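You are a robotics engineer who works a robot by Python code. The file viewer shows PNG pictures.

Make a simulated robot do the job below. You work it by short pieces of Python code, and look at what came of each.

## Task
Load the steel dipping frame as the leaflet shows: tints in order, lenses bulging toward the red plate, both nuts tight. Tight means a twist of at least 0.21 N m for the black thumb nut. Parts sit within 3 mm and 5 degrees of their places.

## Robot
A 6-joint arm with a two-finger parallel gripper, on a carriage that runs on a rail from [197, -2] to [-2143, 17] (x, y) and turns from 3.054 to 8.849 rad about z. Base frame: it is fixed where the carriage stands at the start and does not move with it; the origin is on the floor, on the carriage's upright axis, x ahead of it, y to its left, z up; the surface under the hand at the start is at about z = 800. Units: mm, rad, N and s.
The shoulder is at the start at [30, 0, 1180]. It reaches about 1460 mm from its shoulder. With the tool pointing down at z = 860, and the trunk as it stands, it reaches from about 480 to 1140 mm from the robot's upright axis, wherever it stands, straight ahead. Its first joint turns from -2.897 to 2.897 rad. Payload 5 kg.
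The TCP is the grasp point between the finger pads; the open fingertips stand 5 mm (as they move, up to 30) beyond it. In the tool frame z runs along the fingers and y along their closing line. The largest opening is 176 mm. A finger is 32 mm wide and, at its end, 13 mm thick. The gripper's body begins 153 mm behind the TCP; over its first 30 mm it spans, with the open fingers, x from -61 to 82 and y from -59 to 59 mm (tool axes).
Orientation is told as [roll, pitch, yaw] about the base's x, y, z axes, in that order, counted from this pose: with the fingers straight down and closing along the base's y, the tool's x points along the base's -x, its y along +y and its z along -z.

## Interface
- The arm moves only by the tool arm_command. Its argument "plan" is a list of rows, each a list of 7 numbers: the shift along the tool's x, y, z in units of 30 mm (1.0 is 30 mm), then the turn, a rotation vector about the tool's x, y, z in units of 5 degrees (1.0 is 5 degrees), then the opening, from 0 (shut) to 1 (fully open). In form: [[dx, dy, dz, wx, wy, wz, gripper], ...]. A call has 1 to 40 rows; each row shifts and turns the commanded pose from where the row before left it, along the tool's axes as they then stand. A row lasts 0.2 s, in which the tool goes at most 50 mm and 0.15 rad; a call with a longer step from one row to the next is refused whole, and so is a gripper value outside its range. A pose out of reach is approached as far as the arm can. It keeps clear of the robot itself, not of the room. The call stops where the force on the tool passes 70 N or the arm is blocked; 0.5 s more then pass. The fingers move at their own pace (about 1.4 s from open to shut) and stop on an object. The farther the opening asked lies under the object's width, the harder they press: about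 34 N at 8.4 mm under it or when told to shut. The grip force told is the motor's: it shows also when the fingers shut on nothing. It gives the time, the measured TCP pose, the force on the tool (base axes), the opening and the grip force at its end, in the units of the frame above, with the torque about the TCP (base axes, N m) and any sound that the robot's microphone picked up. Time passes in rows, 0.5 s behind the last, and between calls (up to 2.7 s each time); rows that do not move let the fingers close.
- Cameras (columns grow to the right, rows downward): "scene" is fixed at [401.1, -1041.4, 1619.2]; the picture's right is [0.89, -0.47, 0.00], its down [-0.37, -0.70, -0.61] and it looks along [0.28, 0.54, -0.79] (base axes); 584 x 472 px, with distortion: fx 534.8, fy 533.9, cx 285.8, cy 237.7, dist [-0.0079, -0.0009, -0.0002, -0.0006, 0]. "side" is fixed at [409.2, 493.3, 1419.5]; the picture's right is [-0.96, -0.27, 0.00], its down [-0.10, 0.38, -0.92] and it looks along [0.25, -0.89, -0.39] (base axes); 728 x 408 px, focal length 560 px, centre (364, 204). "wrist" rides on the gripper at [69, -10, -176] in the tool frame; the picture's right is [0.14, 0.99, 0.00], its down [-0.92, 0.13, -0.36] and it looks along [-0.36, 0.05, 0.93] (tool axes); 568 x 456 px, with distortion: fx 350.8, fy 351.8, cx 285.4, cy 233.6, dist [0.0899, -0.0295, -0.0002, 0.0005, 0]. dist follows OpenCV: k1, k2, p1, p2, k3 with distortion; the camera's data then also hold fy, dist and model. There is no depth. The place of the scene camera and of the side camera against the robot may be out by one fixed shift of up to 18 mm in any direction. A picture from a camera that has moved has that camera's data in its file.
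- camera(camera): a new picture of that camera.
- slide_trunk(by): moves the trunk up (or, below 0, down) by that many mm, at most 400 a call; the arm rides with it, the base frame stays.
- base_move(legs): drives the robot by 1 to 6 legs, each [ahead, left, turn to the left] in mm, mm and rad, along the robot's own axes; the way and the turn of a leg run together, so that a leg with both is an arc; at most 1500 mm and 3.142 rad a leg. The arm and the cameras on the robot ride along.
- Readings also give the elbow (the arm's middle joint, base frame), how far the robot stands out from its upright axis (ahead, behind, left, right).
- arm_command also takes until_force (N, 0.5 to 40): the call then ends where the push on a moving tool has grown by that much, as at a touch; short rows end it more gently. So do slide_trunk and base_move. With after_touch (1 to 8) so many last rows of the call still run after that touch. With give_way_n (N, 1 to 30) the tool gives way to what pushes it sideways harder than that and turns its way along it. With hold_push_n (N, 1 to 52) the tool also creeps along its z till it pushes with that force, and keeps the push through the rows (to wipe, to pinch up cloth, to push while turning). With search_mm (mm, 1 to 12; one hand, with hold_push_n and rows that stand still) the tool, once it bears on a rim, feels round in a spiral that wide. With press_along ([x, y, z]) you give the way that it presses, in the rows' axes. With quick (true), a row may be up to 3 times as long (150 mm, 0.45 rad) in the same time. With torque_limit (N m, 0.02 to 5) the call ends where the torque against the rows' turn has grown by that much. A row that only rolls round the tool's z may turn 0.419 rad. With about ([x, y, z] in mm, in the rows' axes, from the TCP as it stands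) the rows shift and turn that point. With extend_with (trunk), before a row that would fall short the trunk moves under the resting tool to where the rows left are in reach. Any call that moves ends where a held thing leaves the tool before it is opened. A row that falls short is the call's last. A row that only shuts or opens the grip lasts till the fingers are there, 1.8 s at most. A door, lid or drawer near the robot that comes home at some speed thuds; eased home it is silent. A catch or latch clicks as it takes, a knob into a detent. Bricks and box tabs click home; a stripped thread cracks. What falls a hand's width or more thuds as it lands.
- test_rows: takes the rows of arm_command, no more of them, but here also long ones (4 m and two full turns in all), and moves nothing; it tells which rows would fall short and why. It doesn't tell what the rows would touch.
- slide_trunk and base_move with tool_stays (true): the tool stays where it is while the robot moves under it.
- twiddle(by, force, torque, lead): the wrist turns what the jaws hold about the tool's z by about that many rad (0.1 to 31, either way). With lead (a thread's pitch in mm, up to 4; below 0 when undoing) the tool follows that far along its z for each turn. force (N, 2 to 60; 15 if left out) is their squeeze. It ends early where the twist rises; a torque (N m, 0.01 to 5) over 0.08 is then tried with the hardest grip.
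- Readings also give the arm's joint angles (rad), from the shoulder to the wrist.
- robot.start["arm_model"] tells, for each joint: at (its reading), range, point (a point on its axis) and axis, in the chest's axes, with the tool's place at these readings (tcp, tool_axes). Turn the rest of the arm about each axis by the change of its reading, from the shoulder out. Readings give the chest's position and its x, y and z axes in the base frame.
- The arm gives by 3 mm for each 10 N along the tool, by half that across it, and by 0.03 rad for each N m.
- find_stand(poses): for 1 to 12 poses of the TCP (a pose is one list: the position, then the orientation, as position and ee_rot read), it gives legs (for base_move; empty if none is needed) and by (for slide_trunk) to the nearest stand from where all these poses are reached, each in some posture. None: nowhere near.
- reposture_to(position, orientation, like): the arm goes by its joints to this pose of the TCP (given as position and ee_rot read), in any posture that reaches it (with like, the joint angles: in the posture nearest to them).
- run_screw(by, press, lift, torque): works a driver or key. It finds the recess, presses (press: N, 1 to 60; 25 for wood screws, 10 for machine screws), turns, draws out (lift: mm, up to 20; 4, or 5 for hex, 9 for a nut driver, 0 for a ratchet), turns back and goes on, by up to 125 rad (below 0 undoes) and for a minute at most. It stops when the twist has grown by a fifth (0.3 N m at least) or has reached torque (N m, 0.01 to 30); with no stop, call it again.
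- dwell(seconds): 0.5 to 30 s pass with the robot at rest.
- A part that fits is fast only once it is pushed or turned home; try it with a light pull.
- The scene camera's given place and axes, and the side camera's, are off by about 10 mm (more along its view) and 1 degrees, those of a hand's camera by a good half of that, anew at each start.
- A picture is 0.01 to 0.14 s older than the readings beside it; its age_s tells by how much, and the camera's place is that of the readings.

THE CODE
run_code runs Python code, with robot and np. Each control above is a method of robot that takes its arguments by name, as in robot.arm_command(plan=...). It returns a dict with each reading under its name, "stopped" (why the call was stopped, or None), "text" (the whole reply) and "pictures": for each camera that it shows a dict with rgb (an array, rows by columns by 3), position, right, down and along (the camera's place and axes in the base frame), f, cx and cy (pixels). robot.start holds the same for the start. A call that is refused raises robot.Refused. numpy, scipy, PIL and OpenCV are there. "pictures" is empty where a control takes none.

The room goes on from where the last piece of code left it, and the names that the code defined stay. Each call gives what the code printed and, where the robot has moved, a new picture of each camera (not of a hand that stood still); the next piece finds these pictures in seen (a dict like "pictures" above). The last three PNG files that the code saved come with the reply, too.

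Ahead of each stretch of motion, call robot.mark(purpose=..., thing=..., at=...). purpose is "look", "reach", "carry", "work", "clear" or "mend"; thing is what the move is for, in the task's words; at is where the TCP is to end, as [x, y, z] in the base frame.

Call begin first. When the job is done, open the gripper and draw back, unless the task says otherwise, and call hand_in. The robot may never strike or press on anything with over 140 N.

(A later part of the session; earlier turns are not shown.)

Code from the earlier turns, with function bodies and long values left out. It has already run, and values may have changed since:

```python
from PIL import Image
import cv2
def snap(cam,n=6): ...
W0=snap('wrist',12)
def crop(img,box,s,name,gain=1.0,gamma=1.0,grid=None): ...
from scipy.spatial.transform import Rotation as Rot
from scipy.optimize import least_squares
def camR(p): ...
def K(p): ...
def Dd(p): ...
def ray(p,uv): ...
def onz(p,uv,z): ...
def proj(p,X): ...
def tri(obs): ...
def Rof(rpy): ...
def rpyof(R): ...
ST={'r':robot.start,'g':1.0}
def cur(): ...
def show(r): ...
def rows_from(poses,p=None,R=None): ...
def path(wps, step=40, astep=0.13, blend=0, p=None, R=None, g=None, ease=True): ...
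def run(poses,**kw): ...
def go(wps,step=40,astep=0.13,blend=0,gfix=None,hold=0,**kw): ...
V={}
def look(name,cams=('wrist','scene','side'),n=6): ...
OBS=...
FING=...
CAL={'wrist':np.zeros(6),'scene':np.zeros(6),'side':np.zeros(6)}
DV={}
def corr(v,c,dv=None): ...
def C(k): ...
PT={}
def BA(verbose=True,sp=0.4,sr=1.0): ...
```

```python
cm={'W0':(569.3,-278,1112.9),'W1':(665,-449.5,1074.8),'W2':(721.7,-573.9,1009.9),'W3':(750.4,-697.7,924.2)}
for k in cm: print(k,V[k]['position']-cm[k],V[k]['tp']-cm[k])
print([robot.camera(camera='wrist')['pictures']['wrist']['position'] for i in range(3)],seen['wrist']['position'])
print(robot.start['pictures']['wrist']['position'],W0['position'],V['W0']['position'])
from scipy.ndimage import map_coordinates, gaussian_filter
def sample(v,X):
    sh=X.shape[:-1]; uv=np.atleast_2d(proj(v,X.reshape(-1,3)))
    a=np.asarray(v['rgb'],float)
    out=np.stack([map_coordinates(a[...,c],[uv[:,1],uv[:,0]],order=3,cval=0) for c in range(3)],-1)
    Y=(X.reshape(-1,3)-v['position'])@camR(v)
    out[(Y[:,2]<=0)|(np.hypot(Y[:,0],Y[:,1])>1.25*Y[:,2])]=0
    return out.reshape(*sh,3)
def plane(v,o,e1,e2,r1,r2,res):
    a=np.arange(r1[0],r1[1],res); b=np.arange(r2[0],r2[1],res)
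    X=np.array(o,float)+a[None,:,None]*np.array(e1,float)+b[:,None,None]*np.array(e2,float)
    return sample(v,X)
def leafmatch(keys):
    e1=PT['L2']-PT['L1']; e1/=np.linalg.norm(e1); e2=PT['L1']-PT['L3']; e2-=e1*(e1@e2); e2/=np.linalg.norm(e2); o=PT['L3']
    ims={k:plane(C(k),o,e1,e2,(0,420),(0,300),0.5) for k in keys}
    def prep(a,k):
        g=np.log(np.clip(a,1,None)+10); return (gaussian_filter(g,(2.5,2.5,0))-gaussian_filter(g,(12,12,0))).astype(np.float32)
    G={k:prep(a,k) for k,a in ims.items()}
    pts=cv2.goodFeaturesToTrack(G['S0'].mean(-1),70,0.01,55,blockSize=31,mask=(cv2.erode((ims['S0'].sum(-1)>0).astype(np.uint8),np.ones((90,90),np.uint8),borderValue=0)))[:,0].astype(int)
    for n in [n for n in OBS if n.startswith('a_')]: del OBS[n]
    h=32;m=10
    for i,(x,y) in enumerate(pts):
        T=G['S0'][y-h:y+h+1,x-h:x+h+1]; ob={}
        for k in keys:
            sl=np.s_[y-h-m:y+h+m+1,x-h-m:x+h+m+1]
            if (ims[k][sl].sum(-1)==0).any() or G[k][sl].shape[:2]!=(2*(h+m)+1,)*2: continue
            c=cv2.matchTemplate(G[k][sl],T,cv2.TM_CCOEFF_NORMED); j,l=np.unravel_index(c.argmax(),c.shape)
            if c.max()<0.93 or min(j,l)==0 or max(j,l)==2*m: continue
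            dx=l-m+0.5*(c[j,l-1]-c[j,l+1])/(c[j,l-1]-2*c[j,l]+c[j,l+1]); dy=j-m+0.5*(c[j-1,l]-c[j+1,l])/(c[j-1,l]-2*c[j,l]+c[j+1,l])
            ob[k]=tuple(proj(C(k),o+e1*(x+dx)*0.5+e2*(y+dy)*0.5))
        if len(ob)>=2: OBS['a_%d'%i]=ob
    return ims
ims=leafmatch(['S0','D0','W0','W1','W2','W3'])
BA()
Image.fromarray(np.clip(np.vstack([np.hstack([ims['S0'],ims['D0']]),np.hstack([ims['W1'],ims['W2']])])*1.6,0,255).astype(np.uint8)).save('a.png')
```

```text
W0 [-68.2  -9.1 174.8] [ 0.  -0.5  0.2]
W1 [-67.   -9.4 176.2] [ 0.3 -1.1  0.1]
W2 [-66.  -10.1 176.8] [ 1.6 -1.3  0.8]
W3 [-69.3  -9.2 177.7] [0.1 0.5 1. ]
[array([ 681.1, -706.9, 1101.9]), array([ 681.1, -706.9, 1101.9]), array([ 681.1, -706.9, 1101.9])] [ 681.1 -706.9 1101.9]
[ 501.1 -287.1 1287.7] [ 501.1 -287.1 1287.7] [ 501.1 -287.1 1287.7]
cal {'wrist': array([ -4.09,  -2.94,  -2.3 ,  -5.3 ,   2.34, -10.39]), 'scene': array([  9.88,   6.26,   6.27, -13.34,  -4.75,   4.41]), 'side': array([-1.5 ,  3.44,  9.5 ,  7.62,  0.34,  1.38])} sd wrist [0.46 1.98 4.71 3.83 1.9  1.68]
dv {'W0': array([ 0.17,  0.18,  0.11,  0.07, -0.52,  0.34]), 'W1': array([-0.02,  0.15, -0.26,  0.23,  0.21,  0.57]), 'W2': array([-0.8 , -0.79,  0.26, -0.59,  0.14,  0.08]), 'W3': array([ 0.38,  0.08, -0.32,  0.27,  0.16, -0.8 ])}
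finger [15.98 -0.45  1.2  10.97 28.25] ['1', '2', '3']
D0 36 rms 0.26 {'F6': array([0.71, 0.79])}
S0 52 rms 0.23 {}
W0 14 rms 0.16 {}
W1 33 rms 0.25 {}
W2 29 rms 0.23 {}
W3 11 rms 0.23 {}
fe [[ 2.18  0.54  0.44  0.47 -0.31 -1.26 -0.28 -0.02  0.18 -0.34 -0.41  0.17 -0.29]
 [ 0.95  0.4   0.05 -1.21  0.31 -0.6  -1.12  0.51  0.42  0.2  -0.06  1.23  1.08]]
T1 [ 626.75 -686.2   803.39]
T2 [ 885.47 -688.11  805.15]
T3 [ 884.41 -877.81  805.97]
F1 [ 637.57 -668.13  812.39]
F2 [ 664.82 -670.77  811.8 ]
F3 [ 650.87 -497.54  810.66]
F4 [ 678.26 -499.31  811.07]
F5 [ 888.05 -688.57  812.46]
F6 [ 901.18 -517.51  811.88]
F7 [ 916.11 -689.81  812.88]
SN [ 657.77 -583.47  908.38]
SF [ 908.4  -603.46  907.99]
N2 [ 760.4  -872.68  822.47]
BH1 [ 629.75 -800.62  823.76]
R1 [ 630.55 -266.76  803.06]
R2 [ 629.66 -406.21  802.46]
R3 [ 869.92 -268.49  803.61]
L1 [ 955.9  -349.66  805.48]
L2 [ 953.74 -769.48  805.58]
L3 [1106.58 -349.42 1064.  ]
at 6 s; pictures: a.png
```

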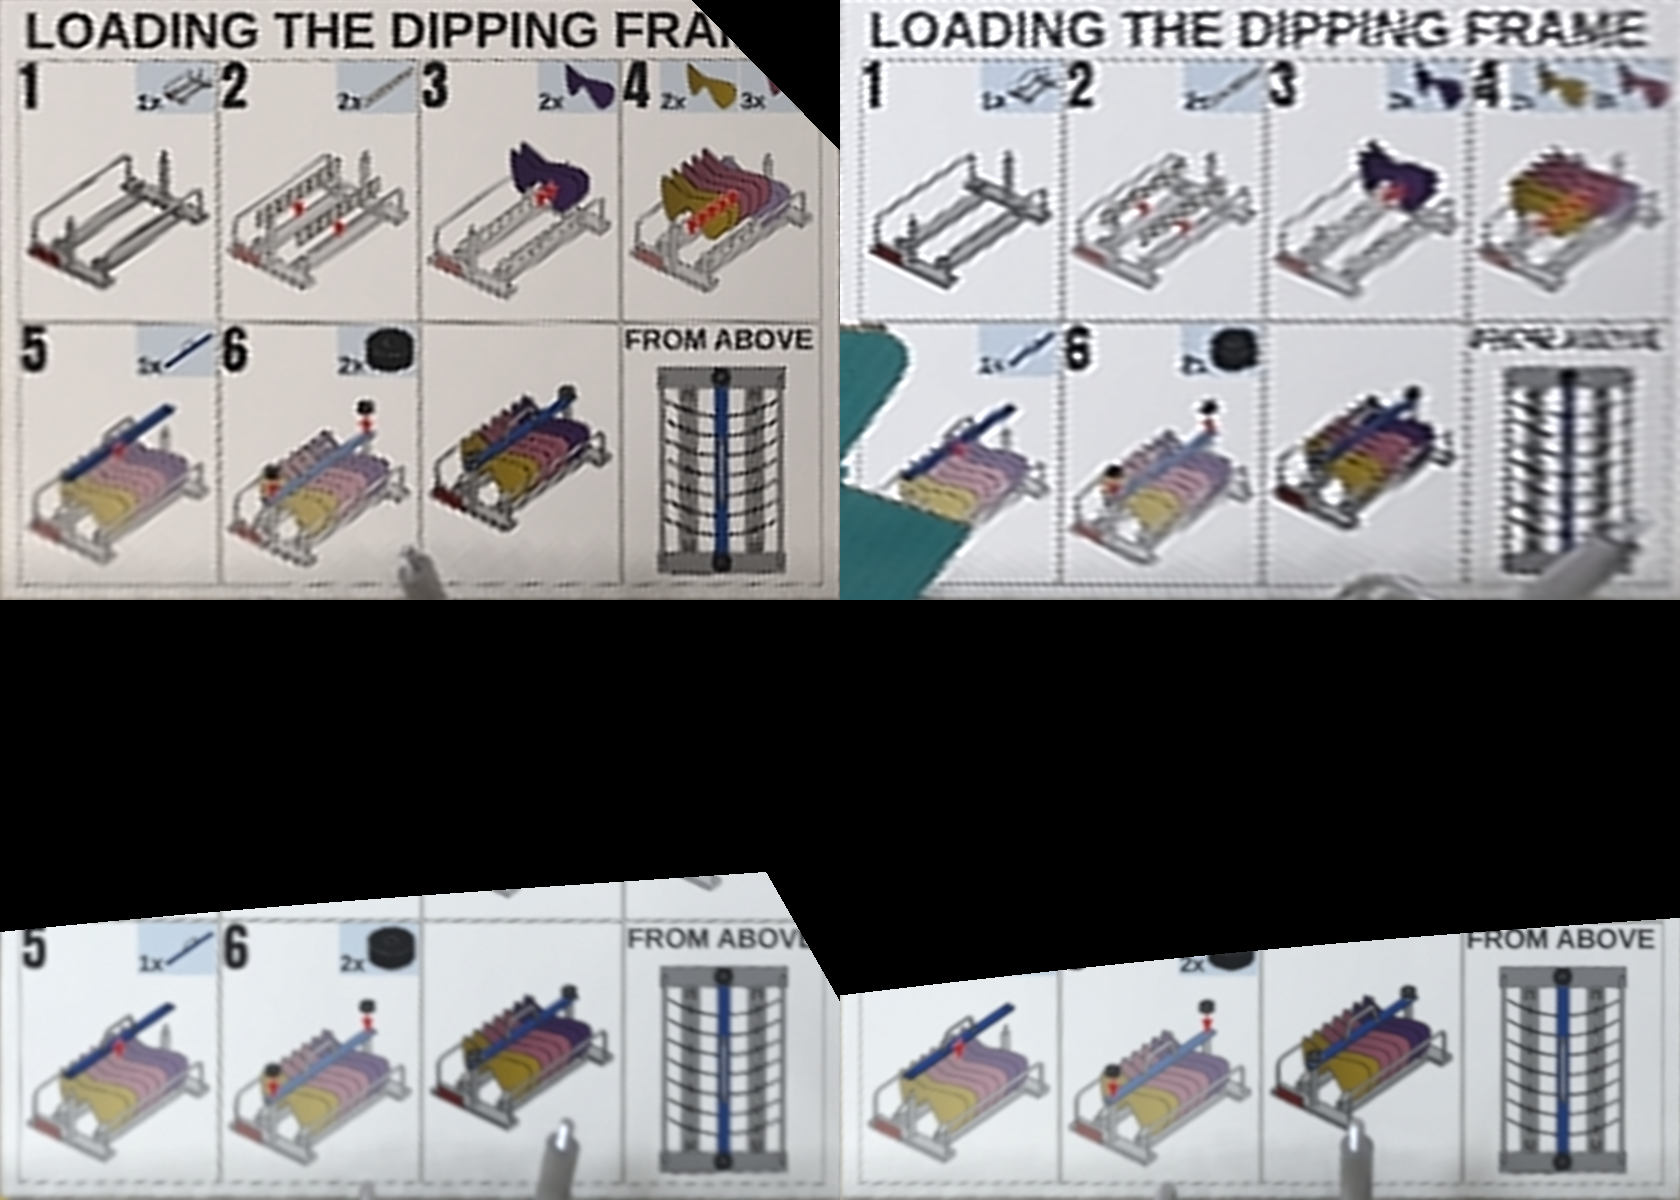

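```python
OBS.update({'Pn-':{'W2':(240.4,108.4),'W3':(400.2,99.4),'W1':(133.3,139.8)},
'Pn+':{'W2':(331.1,130.9),'W3':(519.7,127.7),'W1':(211,157.9)},
'Pf-':{'W2':(207.3,298.6),'W3':(320.1,339.2),'W1':(121,298.1)},
'Pf+':{'W2':(281.5,313.3),'W1':(187.6,309.9)}})
LEVEL=[['T1','T2','T3'],['F1','F2','F3','F4','F5','F6','F7'],['R1','R2','R3'],['SN','SF'],['L1','L2'],['Pn-','Pn+','Pf-','Pf+']]
def BA(verbose=True,sp=0.6,sr=1.0):
    names=list(OBS); views=sorted({k for o in OBS.values() for k in o}|{f[0] for f in FING})
    wv=[k for k in views if k[0]=='W']; fz=sorted({f[0][1:] for f in FING})
    X0=np.array([tri([(C(k),uv) for k,uv in OBS[n].items()])[0] for n in names])
    per={k:([i for i,n in enumerate(names) if k in OBS[n]],np.array([OBS[n][k] for n in names if k in OBS[n]]),np.array([0.25 if n.startswith('a_') else 0.45 for n in names if k in OBS[n]])) for k in views}
    n0=18+6*len(wv); n1=n0+2+len(fz); LV=[[names.index(n) for n in l] for l in LEVEL]
    def un(x):
        cal={'wrist':x[:6],'scene':x[6:12],'side':x[12:18]}; dv={k:x[18+6*i:24+6*i] for i,k in enumerate(wv)}
        return cal,dv,x[n0:n1],x[n1:].reshape(-1,3)
    ww=[v for v in V.values() if v['cam']=='wrist']
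    HE=dict(ww[0]); HE['position']=np.mean([v['tR'].T@(v['position']-v['tp']) for v in ww],0)
    HE['right'],HE['down'],HE['along']=np.mean([v['tR'].T@camR(v) for v in ww],0).T; ST['HE']=HE
    def res(x,det=False):
        cal,dv,fp,X=un(x); out=[];D={}
        for k in views:
            idx,uv,sg=per[k]
            if len(idx):
                e=np.atleast_2d(proj(corr(V[k],cal[V[k]['cam']],dv.get(k)),X[idx]))-uv; out.append((e/sg[:,None]).ravel())
                if det: D[k]={names[i]:ee for i,ee in zip(idx,e)}
        fe=[]; he=corr(HE,cal['wrist'])
        for k,sx,sy,uv in FING:
            v=V[k]; P_=np.array([sx*fp[0],sy*(v['open']/2+fp[1]),fp[2+fz.index(k[1:])]])
            e=(proj(he,P_) if k[0]=='W' else proj(corr(v,cal[v['cam']]),v['tp']+v['tR']@P_))-uv; out.append(e/0.7); fe.append(e)
        out+= [cal['wrist']/np.r_[5,5,5,10,10,10],cal['scene']/20,cal['side']/20,[(fp[0]-16)/2,fp[1]/1.0]]
        out+=[dv[k]/np.r_[sp,sp,sp,sr,sr,sr] for k in wv]
        out+=[(X[l,2]-X[l,2].mean())/0.15 for l in LV]
        return (D,fe) if det else np.concatenate(out)
    x0=np.r_[CAL['wrist'],CAL['scene'],CAL['side'],np.concatenate([DV.get(k,np.zeros(6)) for k in wv]),16,0,[20]*len(fz),X0.ravel()]
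    s=least_squares(res,x0,max_nfev=15); s=least_squares(res,s.x,loss='soft_l1',f_scale=1.5,max_nfev=15)
    cal,dv,fp,X=un(s.x); CAL.update(cal); DV.update(dv); PT.update(dict(zip(names,X)))
    sd=np.sqrt(np.diag(np.linalg.inv(s.jac.T@s.jac)))
    print('cal',cal,'sd wrist',sd[:6]); print('dv',dv); print('finger',fp,fz)
    D,fe=res(s.x,True)
    for k in D: print(k,len(D[k]),'rms',np.sqrt(np.mean([e@e for e in D[k].values()])).round(2),{n:e for n,e in D[k].items() if e@e>1})
    print('fe',np.array(fe).T)
    if verbose:
        for n in names:
            if not n.startswith('a_'): print(n,PT[n])
BA()
def setframe():
    c=np.mean([PT[n] for n in ['F2','F4','F5','F6','SN','SF','Pn-','Pn+','Pf-','Pf+']],0)
    d=sum(PT[b]-PT[a] for a,b in [('F2','F5'),('F4','F6'),('SN','SF'),('Pn-','Pf-'),('Pn+','Pf+')])
    yaw=np.arctan2(d[1],d[0]); return np.array([c[0],c[1],0]),yaw,Rot.from_euler('z',yaw).as_matrix()
FC,FY,FR=setframe(); print(FC,np.degrees(FY))
for n in ['F1','F2','F3','F4','F5','F6','SN','SF','Pn-','Pn+','Pf-','Pf+']: print(n,FR.T@(PT[n]-FC))
from PIL import ImageDraw
def ortho(v,o,e1,e2,r1,r2,res,gain=1.7,grid=10,gamma=0.9):
    a=plane(v,o,e1,e2,r1,r2,res)[::-1]
    im=Image.fromarray((255*np.clip(a*gain/255,0,1)**gamma).astype(np.uint8)); d=ImageDraw.Draw(im); H=a.shape[0]
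    xs=np.arange(np.ceil(r1[0]/grid)*grid,r1[1],grid); ys=np.arange(np.ceil(r2[0]/grid)*grid,r2[1],grid)
    for x in xs:
        X=(x-r1[0])/res; d.text((X-6,0),'%d'%x,fill=(0,255,0))
        for y in ys:
            Y=H-1-(y-r2[0])/res; d.ellipse([X-1,Y-1,X+1,Y+1],fill=(0,255,0))
    for y in ys: d.text((0,H-1-(y-r2[0])/res-5),'%d'%y,fill=(0,255,0))
    return np.array(im)
def sv(name,ims,ax=0): Image.fromarray(np.concatenate(ims,ax)).save(name)
EX,EY,EZ=np.eye(3)
for uv in [(301.4,44.2),(259.2,311.5),(235,31)]: print(onz(C('W3'),uv,832))
sv('a.png',[ortho(C(k),[0,-708,0],EX,EZ,(635,885),(795,850),1/6,g) for k,g in [('W2',1.7),('W1',1.7),('S0',2.2),('D3',1.7)]])
sv('b.png',[ortho(C('W3'),[0,0,834],EX,EY,(635,885),(-770,-690),1/6,1.7)])
```

```text
cal {'wrist': array([ -4.25,  -2.38,  -1.77,  -3.21,   3.71, -10.64]), 'scene': array([ 12.26,   5.52,   6.16, -14.08,  -7.5 ,   5.64]), 'side': array([-2.18,  1.39,  9.2 ,  5.74,  0.6 , -1.85])} sd wrist [0.4  1.85 4.59 2.1  1.67 1.45]
dv {'W0': array([ 0.34,  0.15,  0.39, -0.25, -0.57,  0.29]), 'W1': array([ 0.02,  0.11, -0.23,  0.09,  0.04,  0.71]), 'W2': array([-0.91, -0.72,  0.28, -0.57,  0.13,  0.06]), 'W3': array([ 0.38,  0.16, -0.6 ,  0.64,  0.35, -0.87])}
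finger [15.94 -0.15  2.64 12.19 26.26] ['1', '2', '3']
D0 36 rms 0.25 {'F6': array([0.75, 0.76])}
S0 52 rms 0.26 {}
W0 14 rms 0.16 {}
W1 37 rms 0.28 {'F1': array([ 0.47, -0.89])}
W2 33 rms 0.23 {}
W3 14 rms 0.26 {}
fe [[-0.13  0.07 -0.1   0.73  0.04 -0.3   0.46 -0.08  0.06 -0.32 -0.27  0.26 -0.12]
 [ 0.15 -0.17  0.22 -0.5   0.64 -0.23 -1.12  0.52  0.18  0.31 -0.2   0.37  0.08]]
T1 [ 626.79 -685.81  803.75]
T2 [ 885.65 -687.67  803.8 ]
T3 [ 885.13 -877.75  803.81]
F1 [ 637.47 -667.85  811.17]
F2 [ 664.78 -670.46  811.15]
F3 [ 650.59 -497.3   811.13]
F4 [ 678.09 -499.14  811.12]
F5 [ 888.23 -688.14  811.15]
F6 [ 900.92 -517.    811.14]
F7 [ 916.61 -689.24  811.15]
SN [ 657.89 -583.14  907.73]
SF [ 908.01 -602.93  907.68]
N2 [ 760.6  -872.37  821.42]
BH1 [ 629.73 -800.34  823.37]
R1 [ 630.19 -266.53  802.95]
R2 [ 629.34 -405.98  802.92]
R3 [ 869.58 -268.04  802.94]
L1 [ 955.73 -349.01  804.43]
L2 [ 953.75 -768.94  804.42]
L3 [1107.16 -348.88 1062.71]
Pn- [ 671.8  -629.99  827.97]
Pn+ [ 678.69 -540.4   827.98]
Pf- [ 887.12 -646.92  827.98]
Pf+ [ 894.38 -557.32  827.97]
[ 782.99 -593.54    0.  ] -4.522091381355109
F1 [-139.21  -85.55  811.17]
F2 [-111.78  -86.    811.15]
F3 [-139.58   85.5   811.13]
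F4 [-112.02   85.84  811.12]
F5 [112.36 -86.   811.15]
F6 [111.53  85.6  811.14]
SN [-125.53    0.51  907.73]
SF [125.37   0.5  907.68]
Pn- [-107.97  -45.1   827.97]
Pn+ [-108.17   44.75  827.98]
Pf- [108.01 -45.   827.98]
Pf+ [108.19  44.89 827.97]
[ 648.63 -706.04  832.  ]
[ 862.8  -707.58  832.  ]
[ 648.13 -750.65  832.  ]
at 6 s; pictures: a.png, b.png
```

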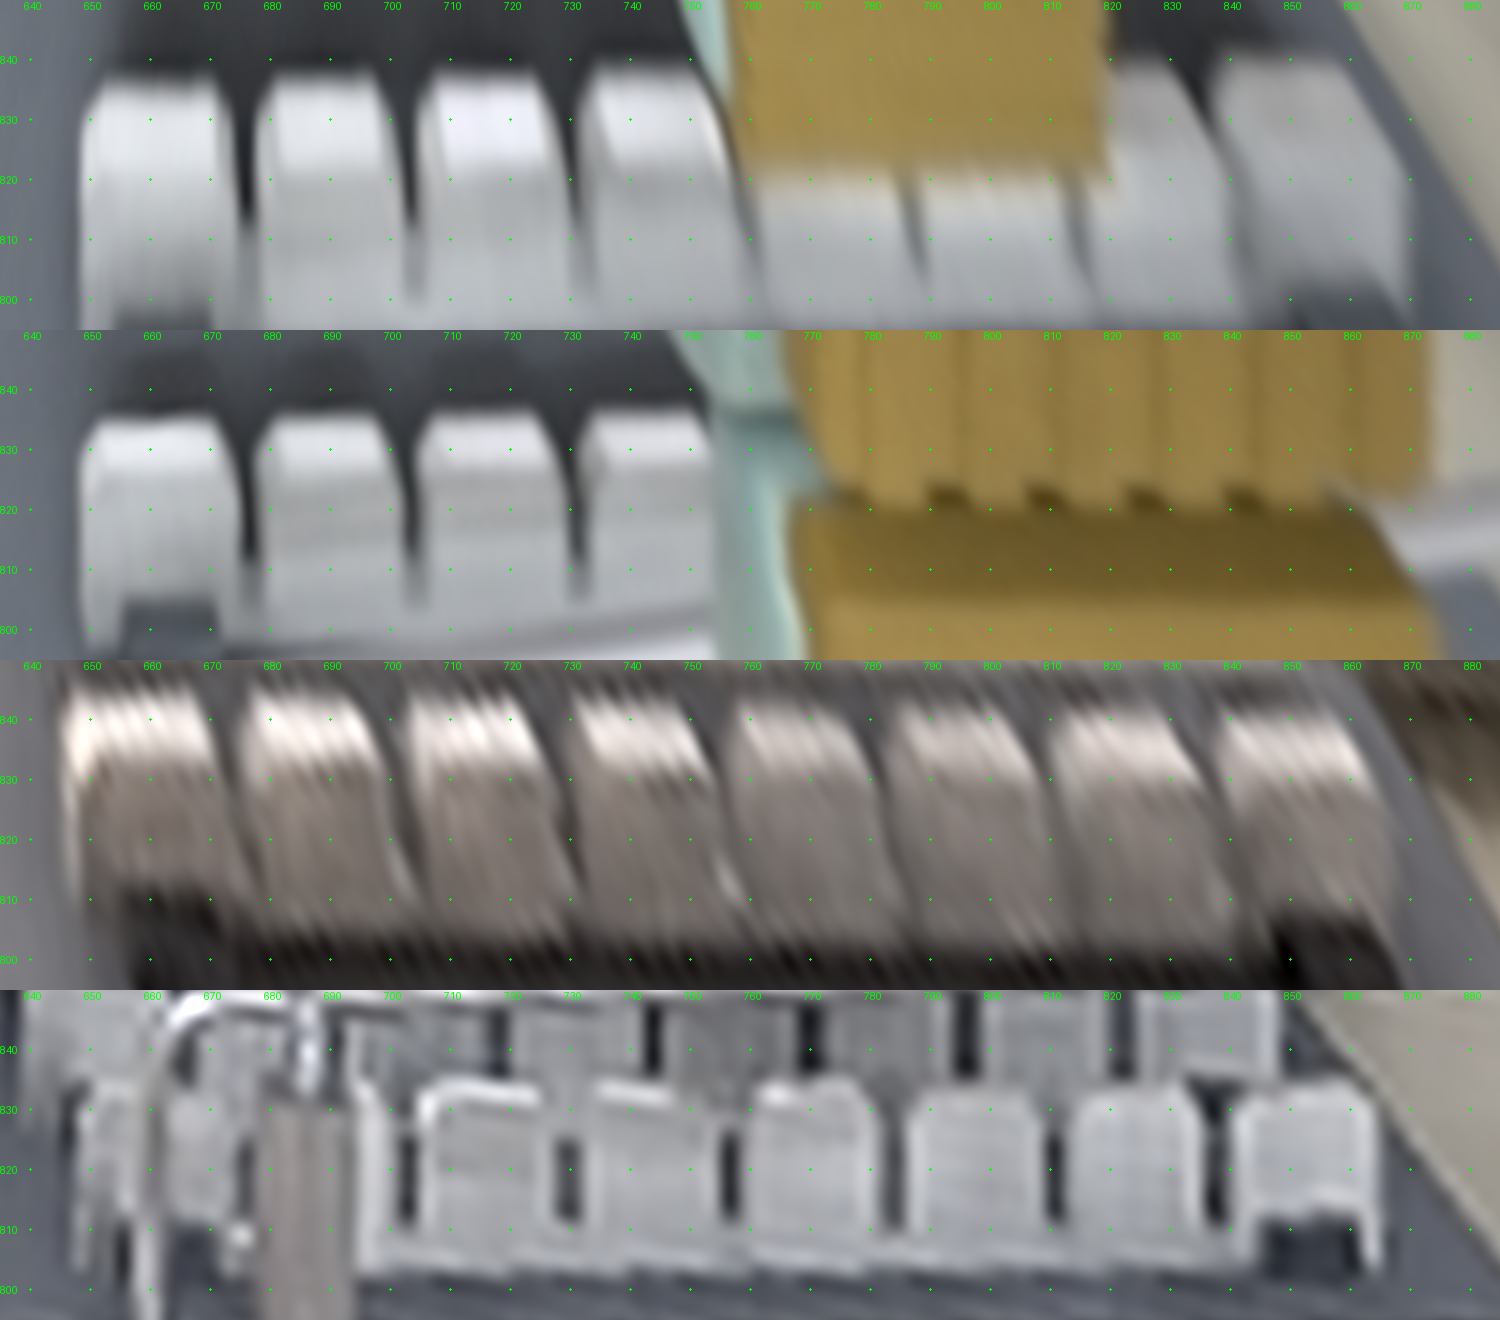

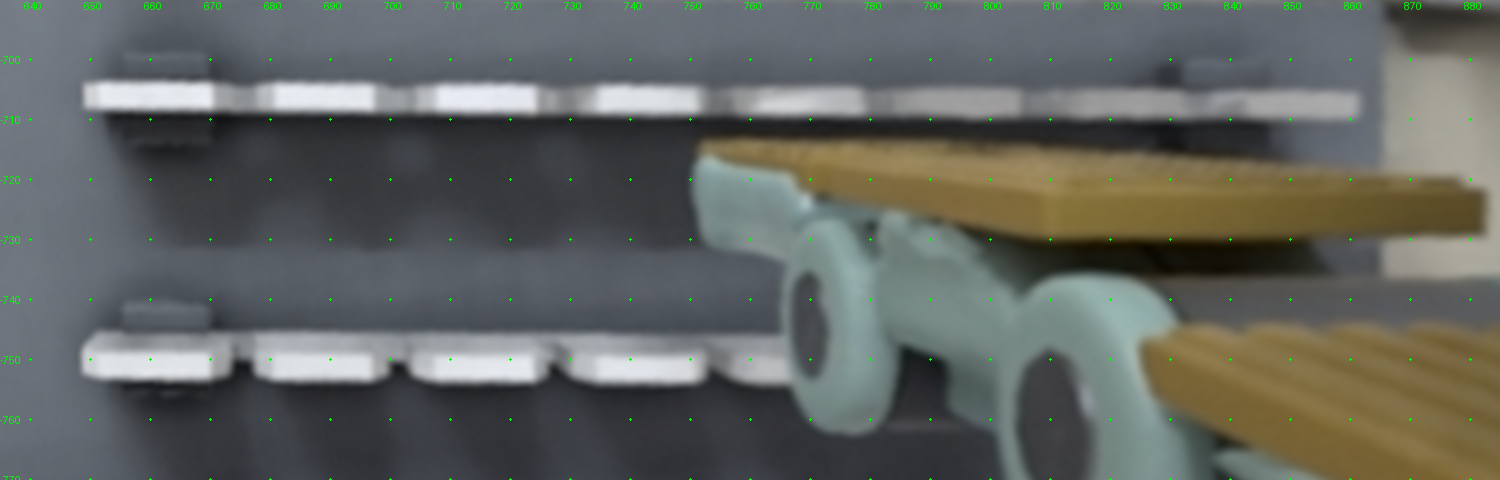

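```python
v=V['W3']
he=corr(ST['HE'],CAL['wrist'])
for n,a,b in [('L1',(227.9,208),(382.7,275.5)),('L2',(202.5,251.5),(388,256.7)),('R1',(363.8,227.5),(358.6,243.7)),('R2',(397.5,278.3),(361.3,223.8))]:
    X,e=tri([(C('W3'),a),(C('S3'),b)]); T=v['tR'].T@(X-v['tp']); print(n,T,e)
    if n=='L1': print([onz(he,uv,T[2]) for uv in [(204,214),(250,216)]])
    if n=='L2': print([onz(he,uv,T[2]) for uv in [(169.5,260),(233,260)]])
print('tip outer',onz(he,(246,191),26),onz(he,(341,205),26))
sv('a.png',[ortho(C(k),FC+[0,0,866],FR[:,0],FR[:,1],(-150,150),(-95,-65),1/5,g) for k,g in [('W3',1.7),('W2',1.7),('W1',1.7),('S0',2.2),('D3',1.7)]])
sv('b.png',[np.vstack([ortho(C(k),FC+[0,0,828],FR[:,0],FR[:,1],(sx*103-20,sx*103+20),(sy*45-15,sy*45+15),1/9,1.6,grid=5) for k in ['W1','W2','W3','S0']]) for sx in (-1,1) for sy in (-1,1)],1)
sv('c.png',[ortho(C(k),FC+FR[:,1]*y,FR[:,0],EZ,(-150,150),(795,875),1/5,g) for k,g,y in [('D3',1.7,82),('D3',1.7,57),('S0',2,33)]])
```

```text
L1 [ 18.05 -33.69 -18.99] [array([-0.1,  0.3]), array([-0.1,  0. ])]
[array([ 13.11, -43.65, -18.99]), array([ 15.41, -22.19, -18.99])]
L2 [ 17.85 -34.58 -68.47] [array([-0.2,  0.9]), array([-0.2,  0.1])]
[array([ 13.  , -44.44, -68.47]), array([ 16.16, -23.31, -68.47])]
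R1 [ 19.46  30.53 -22.5 ] [array([-0.1,  0.1]), array([-0.,  0.])]
R2 [ 18.52  32.87 -68.72] [array([ 0.1, -0.2]), array([ 0., -0.])]
tip outer [ 14.78 -28.81  26.  ] [14.79 28.46 26.  ]
at 6 s; pictures: a.png, b.png, c.png
```

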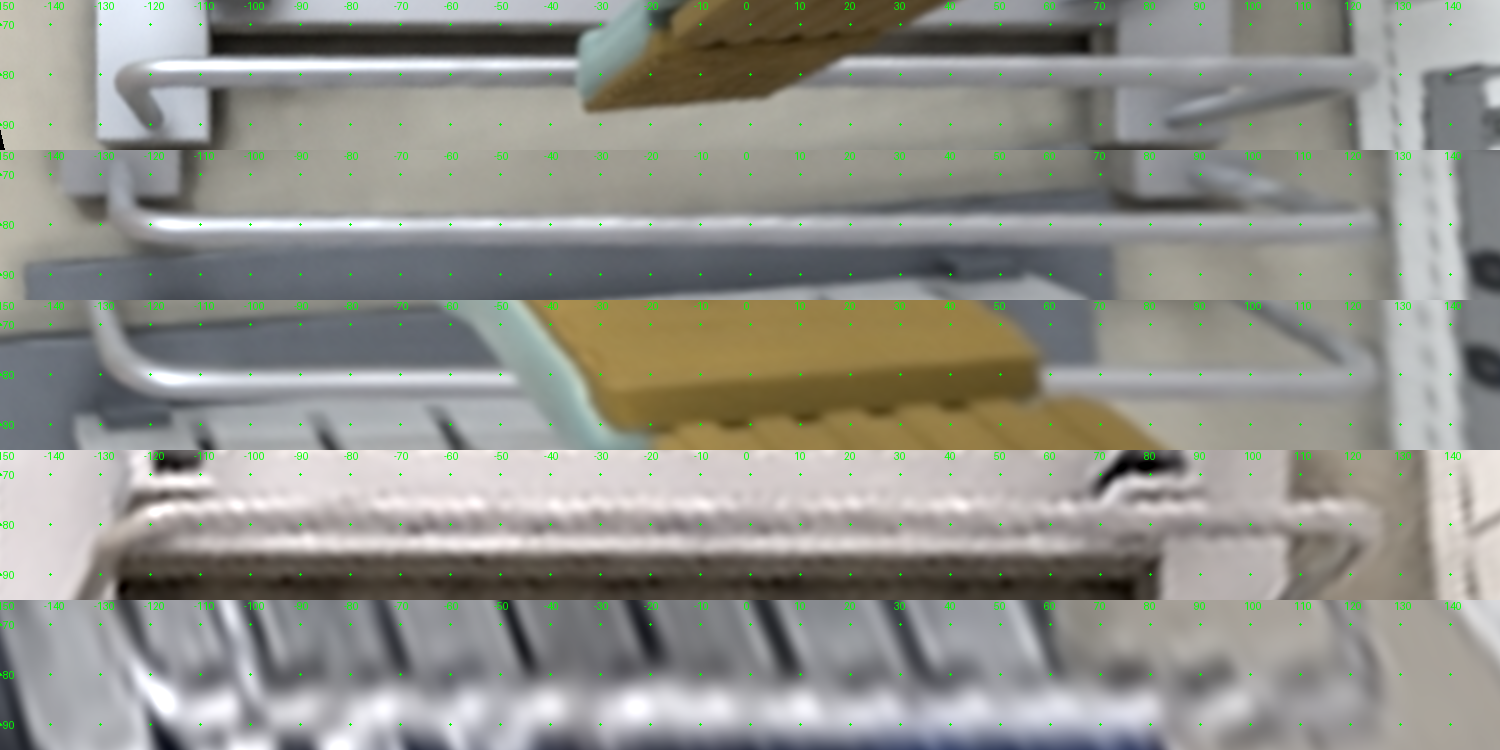

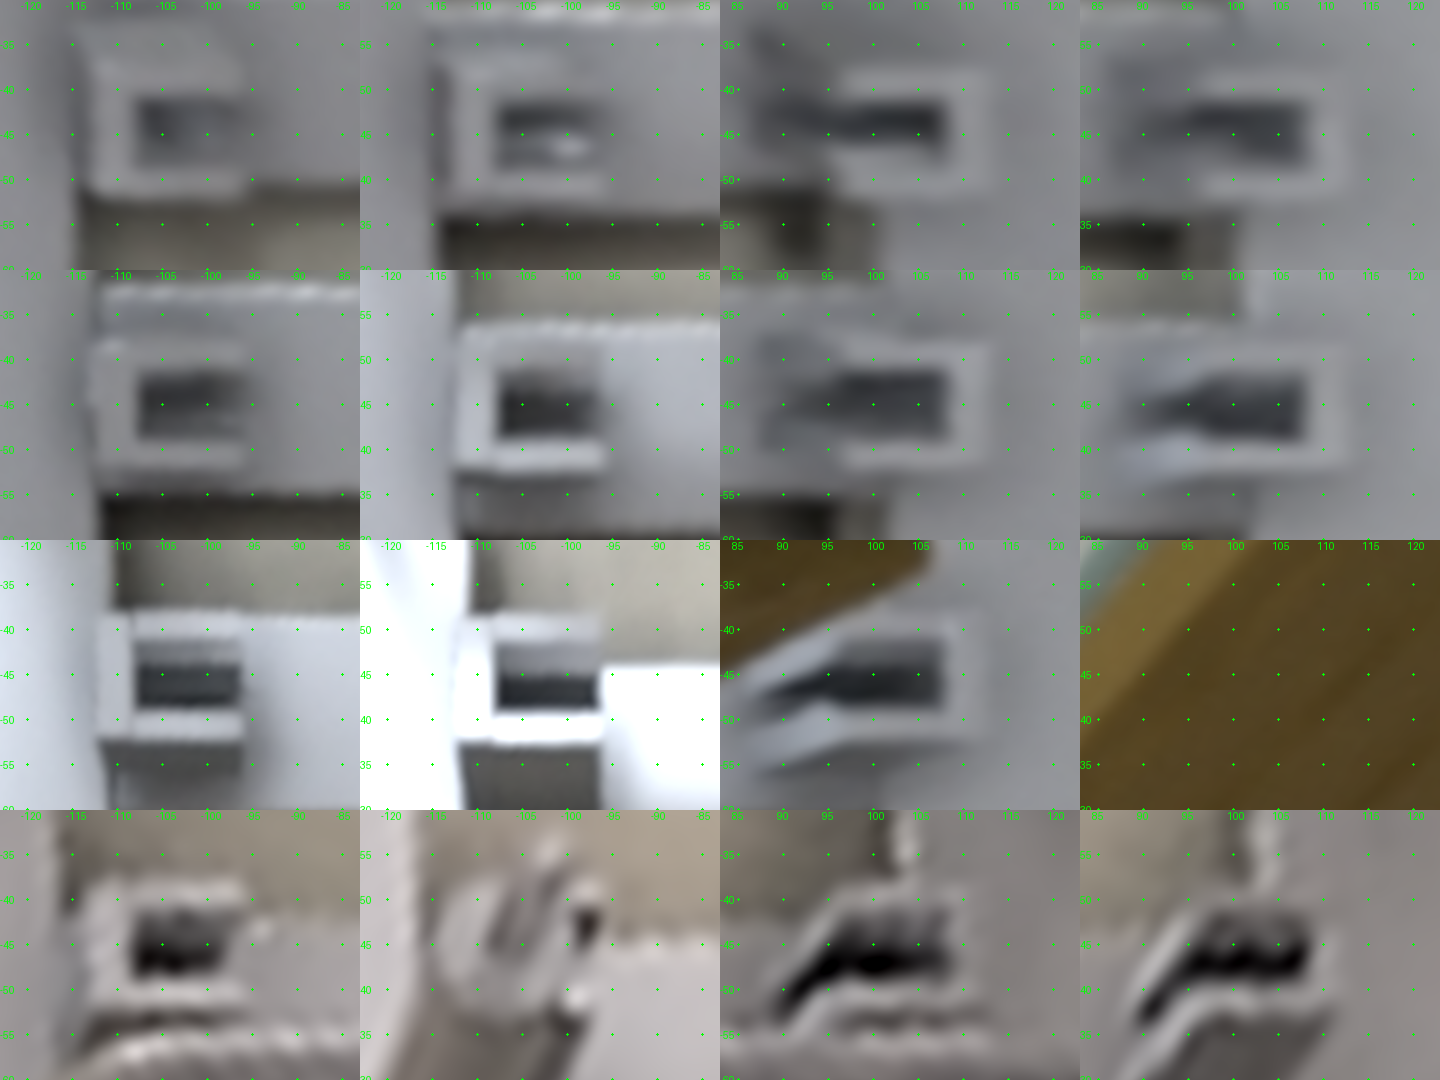

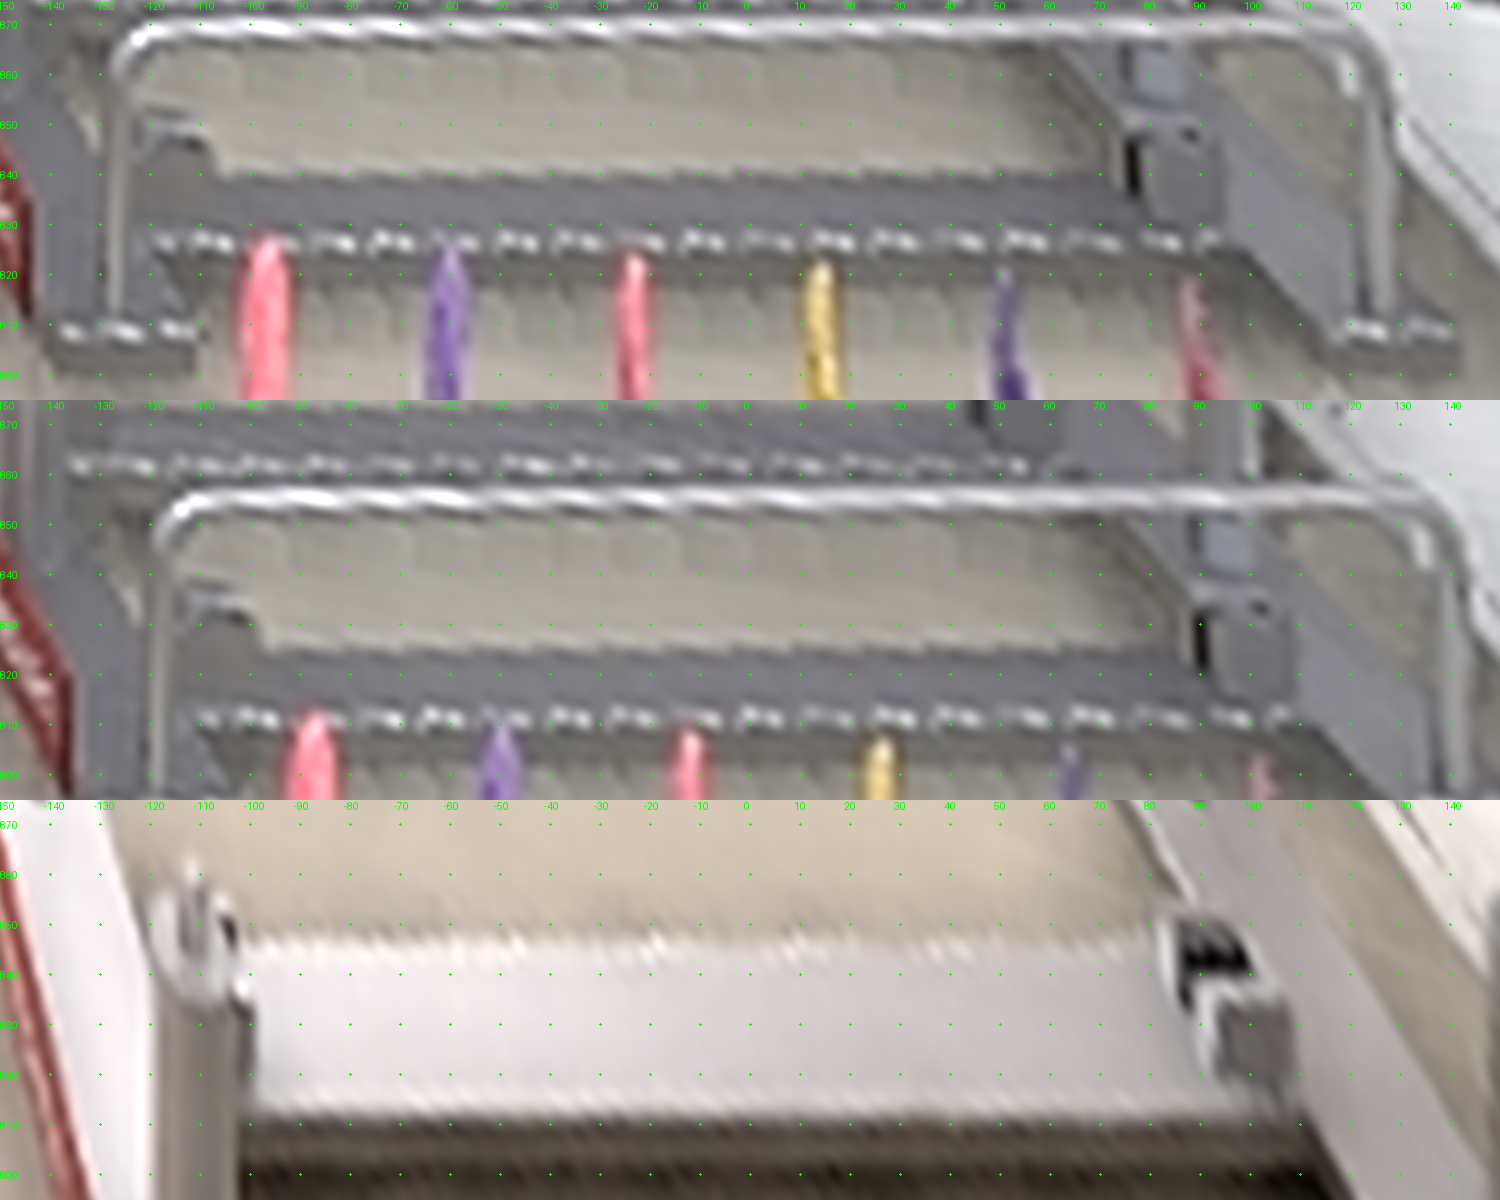

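```python
TIP=27.0
TY=np.radians(-0.41)
Rg=Rof([np.radians(6),0,TY])
pg=np.array([756.3,-708.4,819.5])-TIP*Rg[:,2]
robot.mark(purpose='reach',thing='first comb',at=list(pg))
go([(pg-28*Rg[:,2],Rg,14/176)],step=20,gfix=14/176)
look(4)
crop(V['W4']['rgb'],(120,0,480,400),3.6,'a.png',1.8,0.8,20)
crop(V['S4']['rgb'],(310,220,470,360),8,'b.png',2.0,0.8,10)
sv('c.png',[ortho(C('W4'),[0,0,833],EX,EY,(635,885),(-770,-660),1/6,1.7)])
```

```text
t 7.6 pos [756.6, -714.2, 874.8] rot [0.1, -0.004, -0.01] F [0.3, 0.1, 0.6] M [0.0, 0.0, 0.02] open 13.8 gf 0.1 stop None
at 8 s; pictures: scene, wrist, side, a.png, b.png, c.png
```

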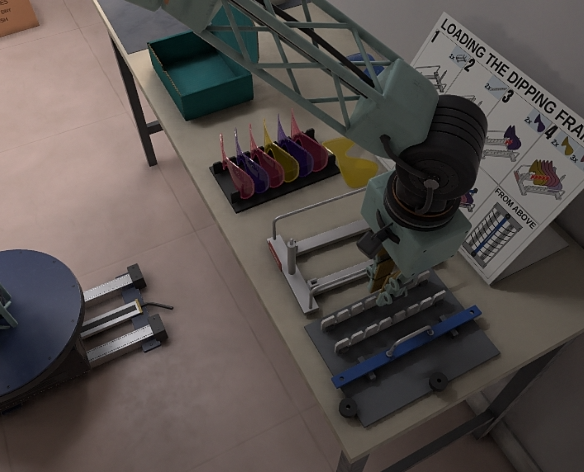

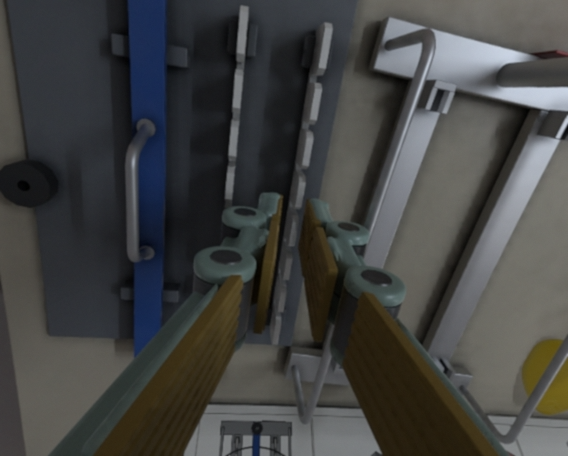

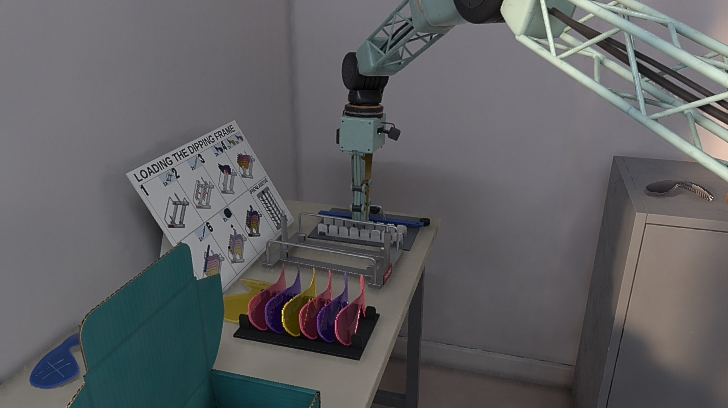

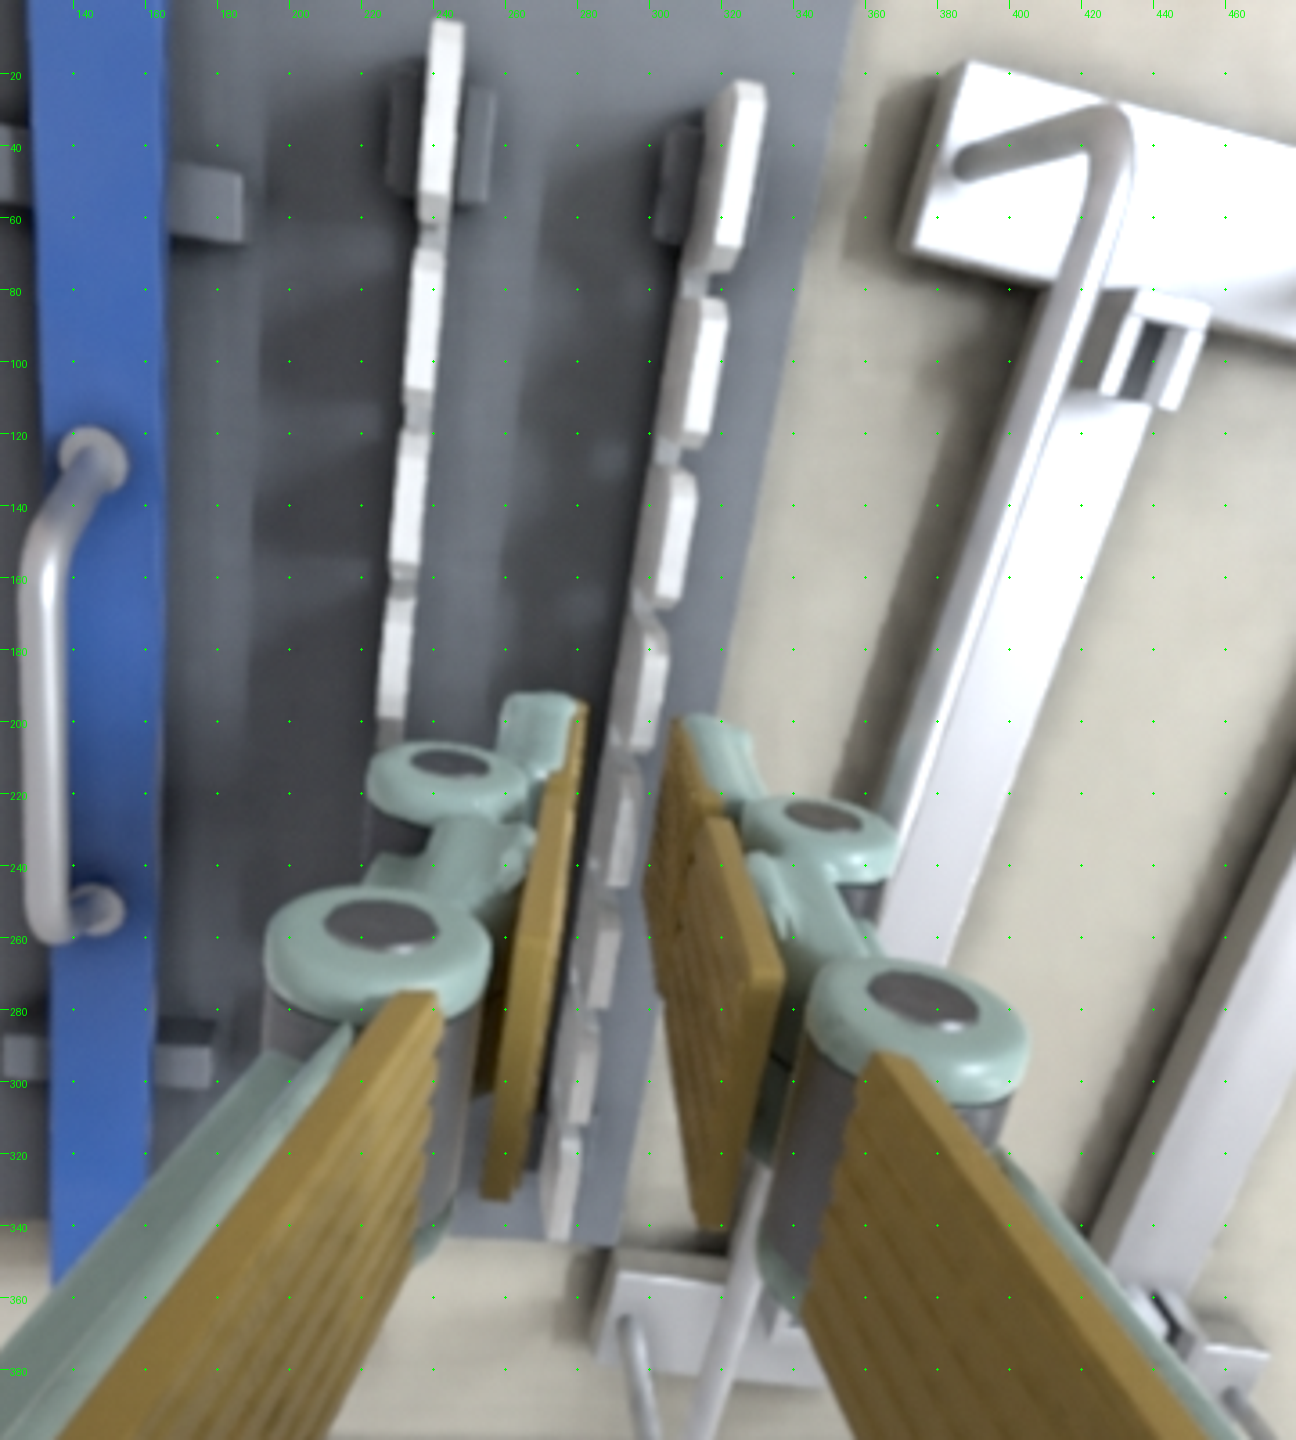

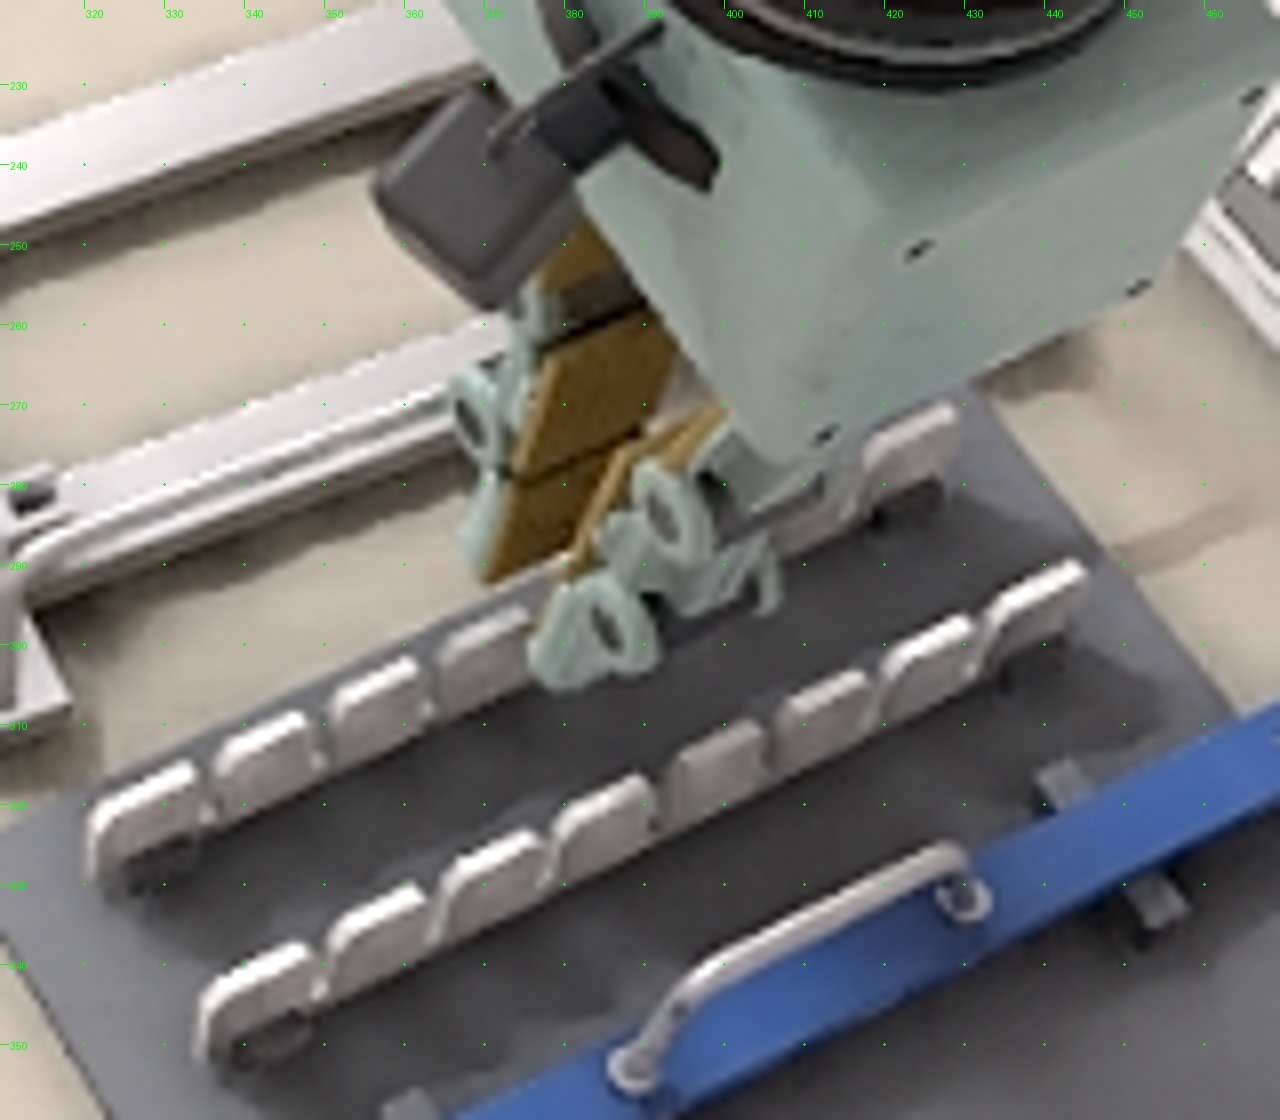

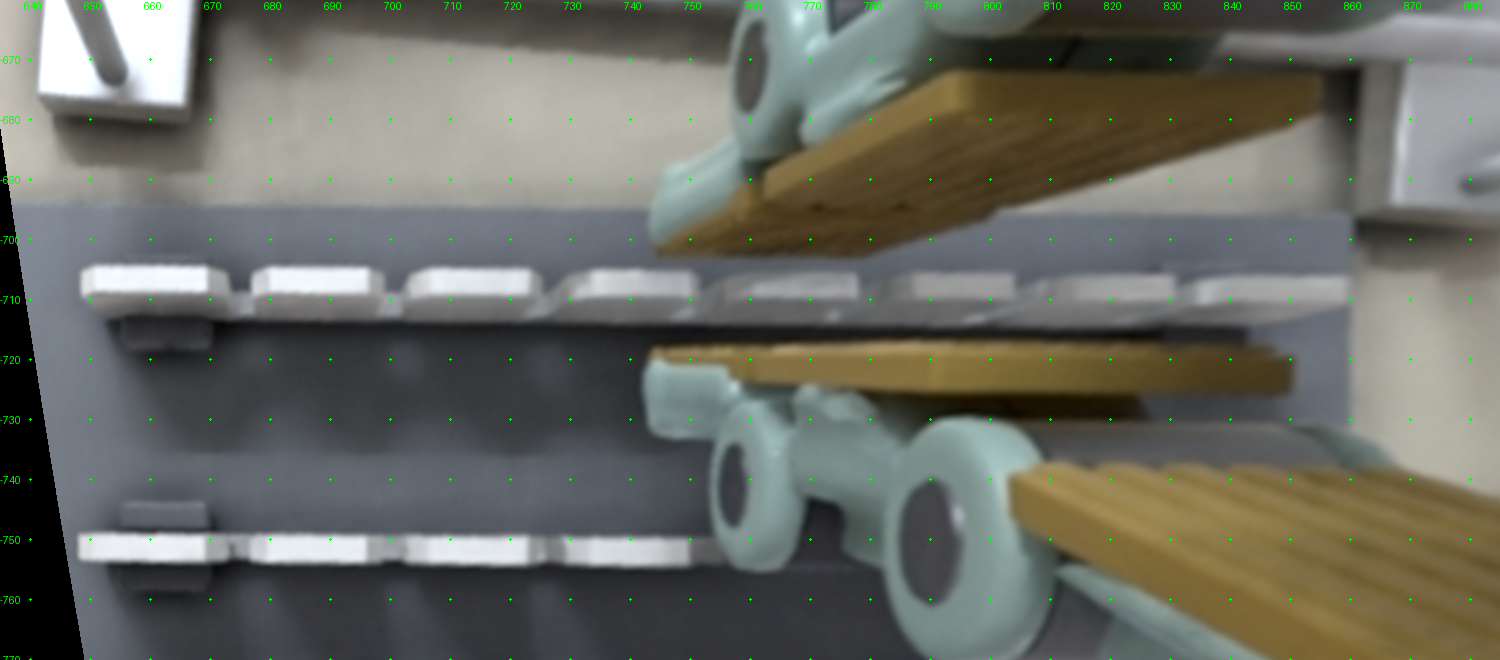

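```python
Rg=Rof([np.radians(5.7),-0.002,TY-0.001])
pg=np.array([756.0,-708.9,818.5])-TIP*Rg[:,2]
r=go([(pg,Rg,14/176)],step=10,until_force=4)
def grip(g,n=1):
    r=robot.arm_command(plan=[[0,0,0,0,0,0,g]]*n); ST['r']=r; ST['g']=g; show(r); return r
if not r['stopped']:
    grip(0)
look(5)
crop(V['W5']['rgb'],(120,0,480,400),3.6,'a.png',1.8,0.8,20)
```

```text
t 9.2 pos [756.1, -712.6, 844.3] rot [0.103, -0.004, -0.01] F [-0.8, -0.5, -1.2] M [0.03, -0.03, 0.01] open 14.3 gf 0.0 stop None
t 10.3 pos [757.3, -710.8, 845.1] rot [0.105, 0.001, -0.008] F [0.7, 5.6, -0.4] M [0.01, 0.05, 0.0] open 4.1 gf 29.7 stop None
at 10 s; pictures: scene, wrist, side, a.png
```

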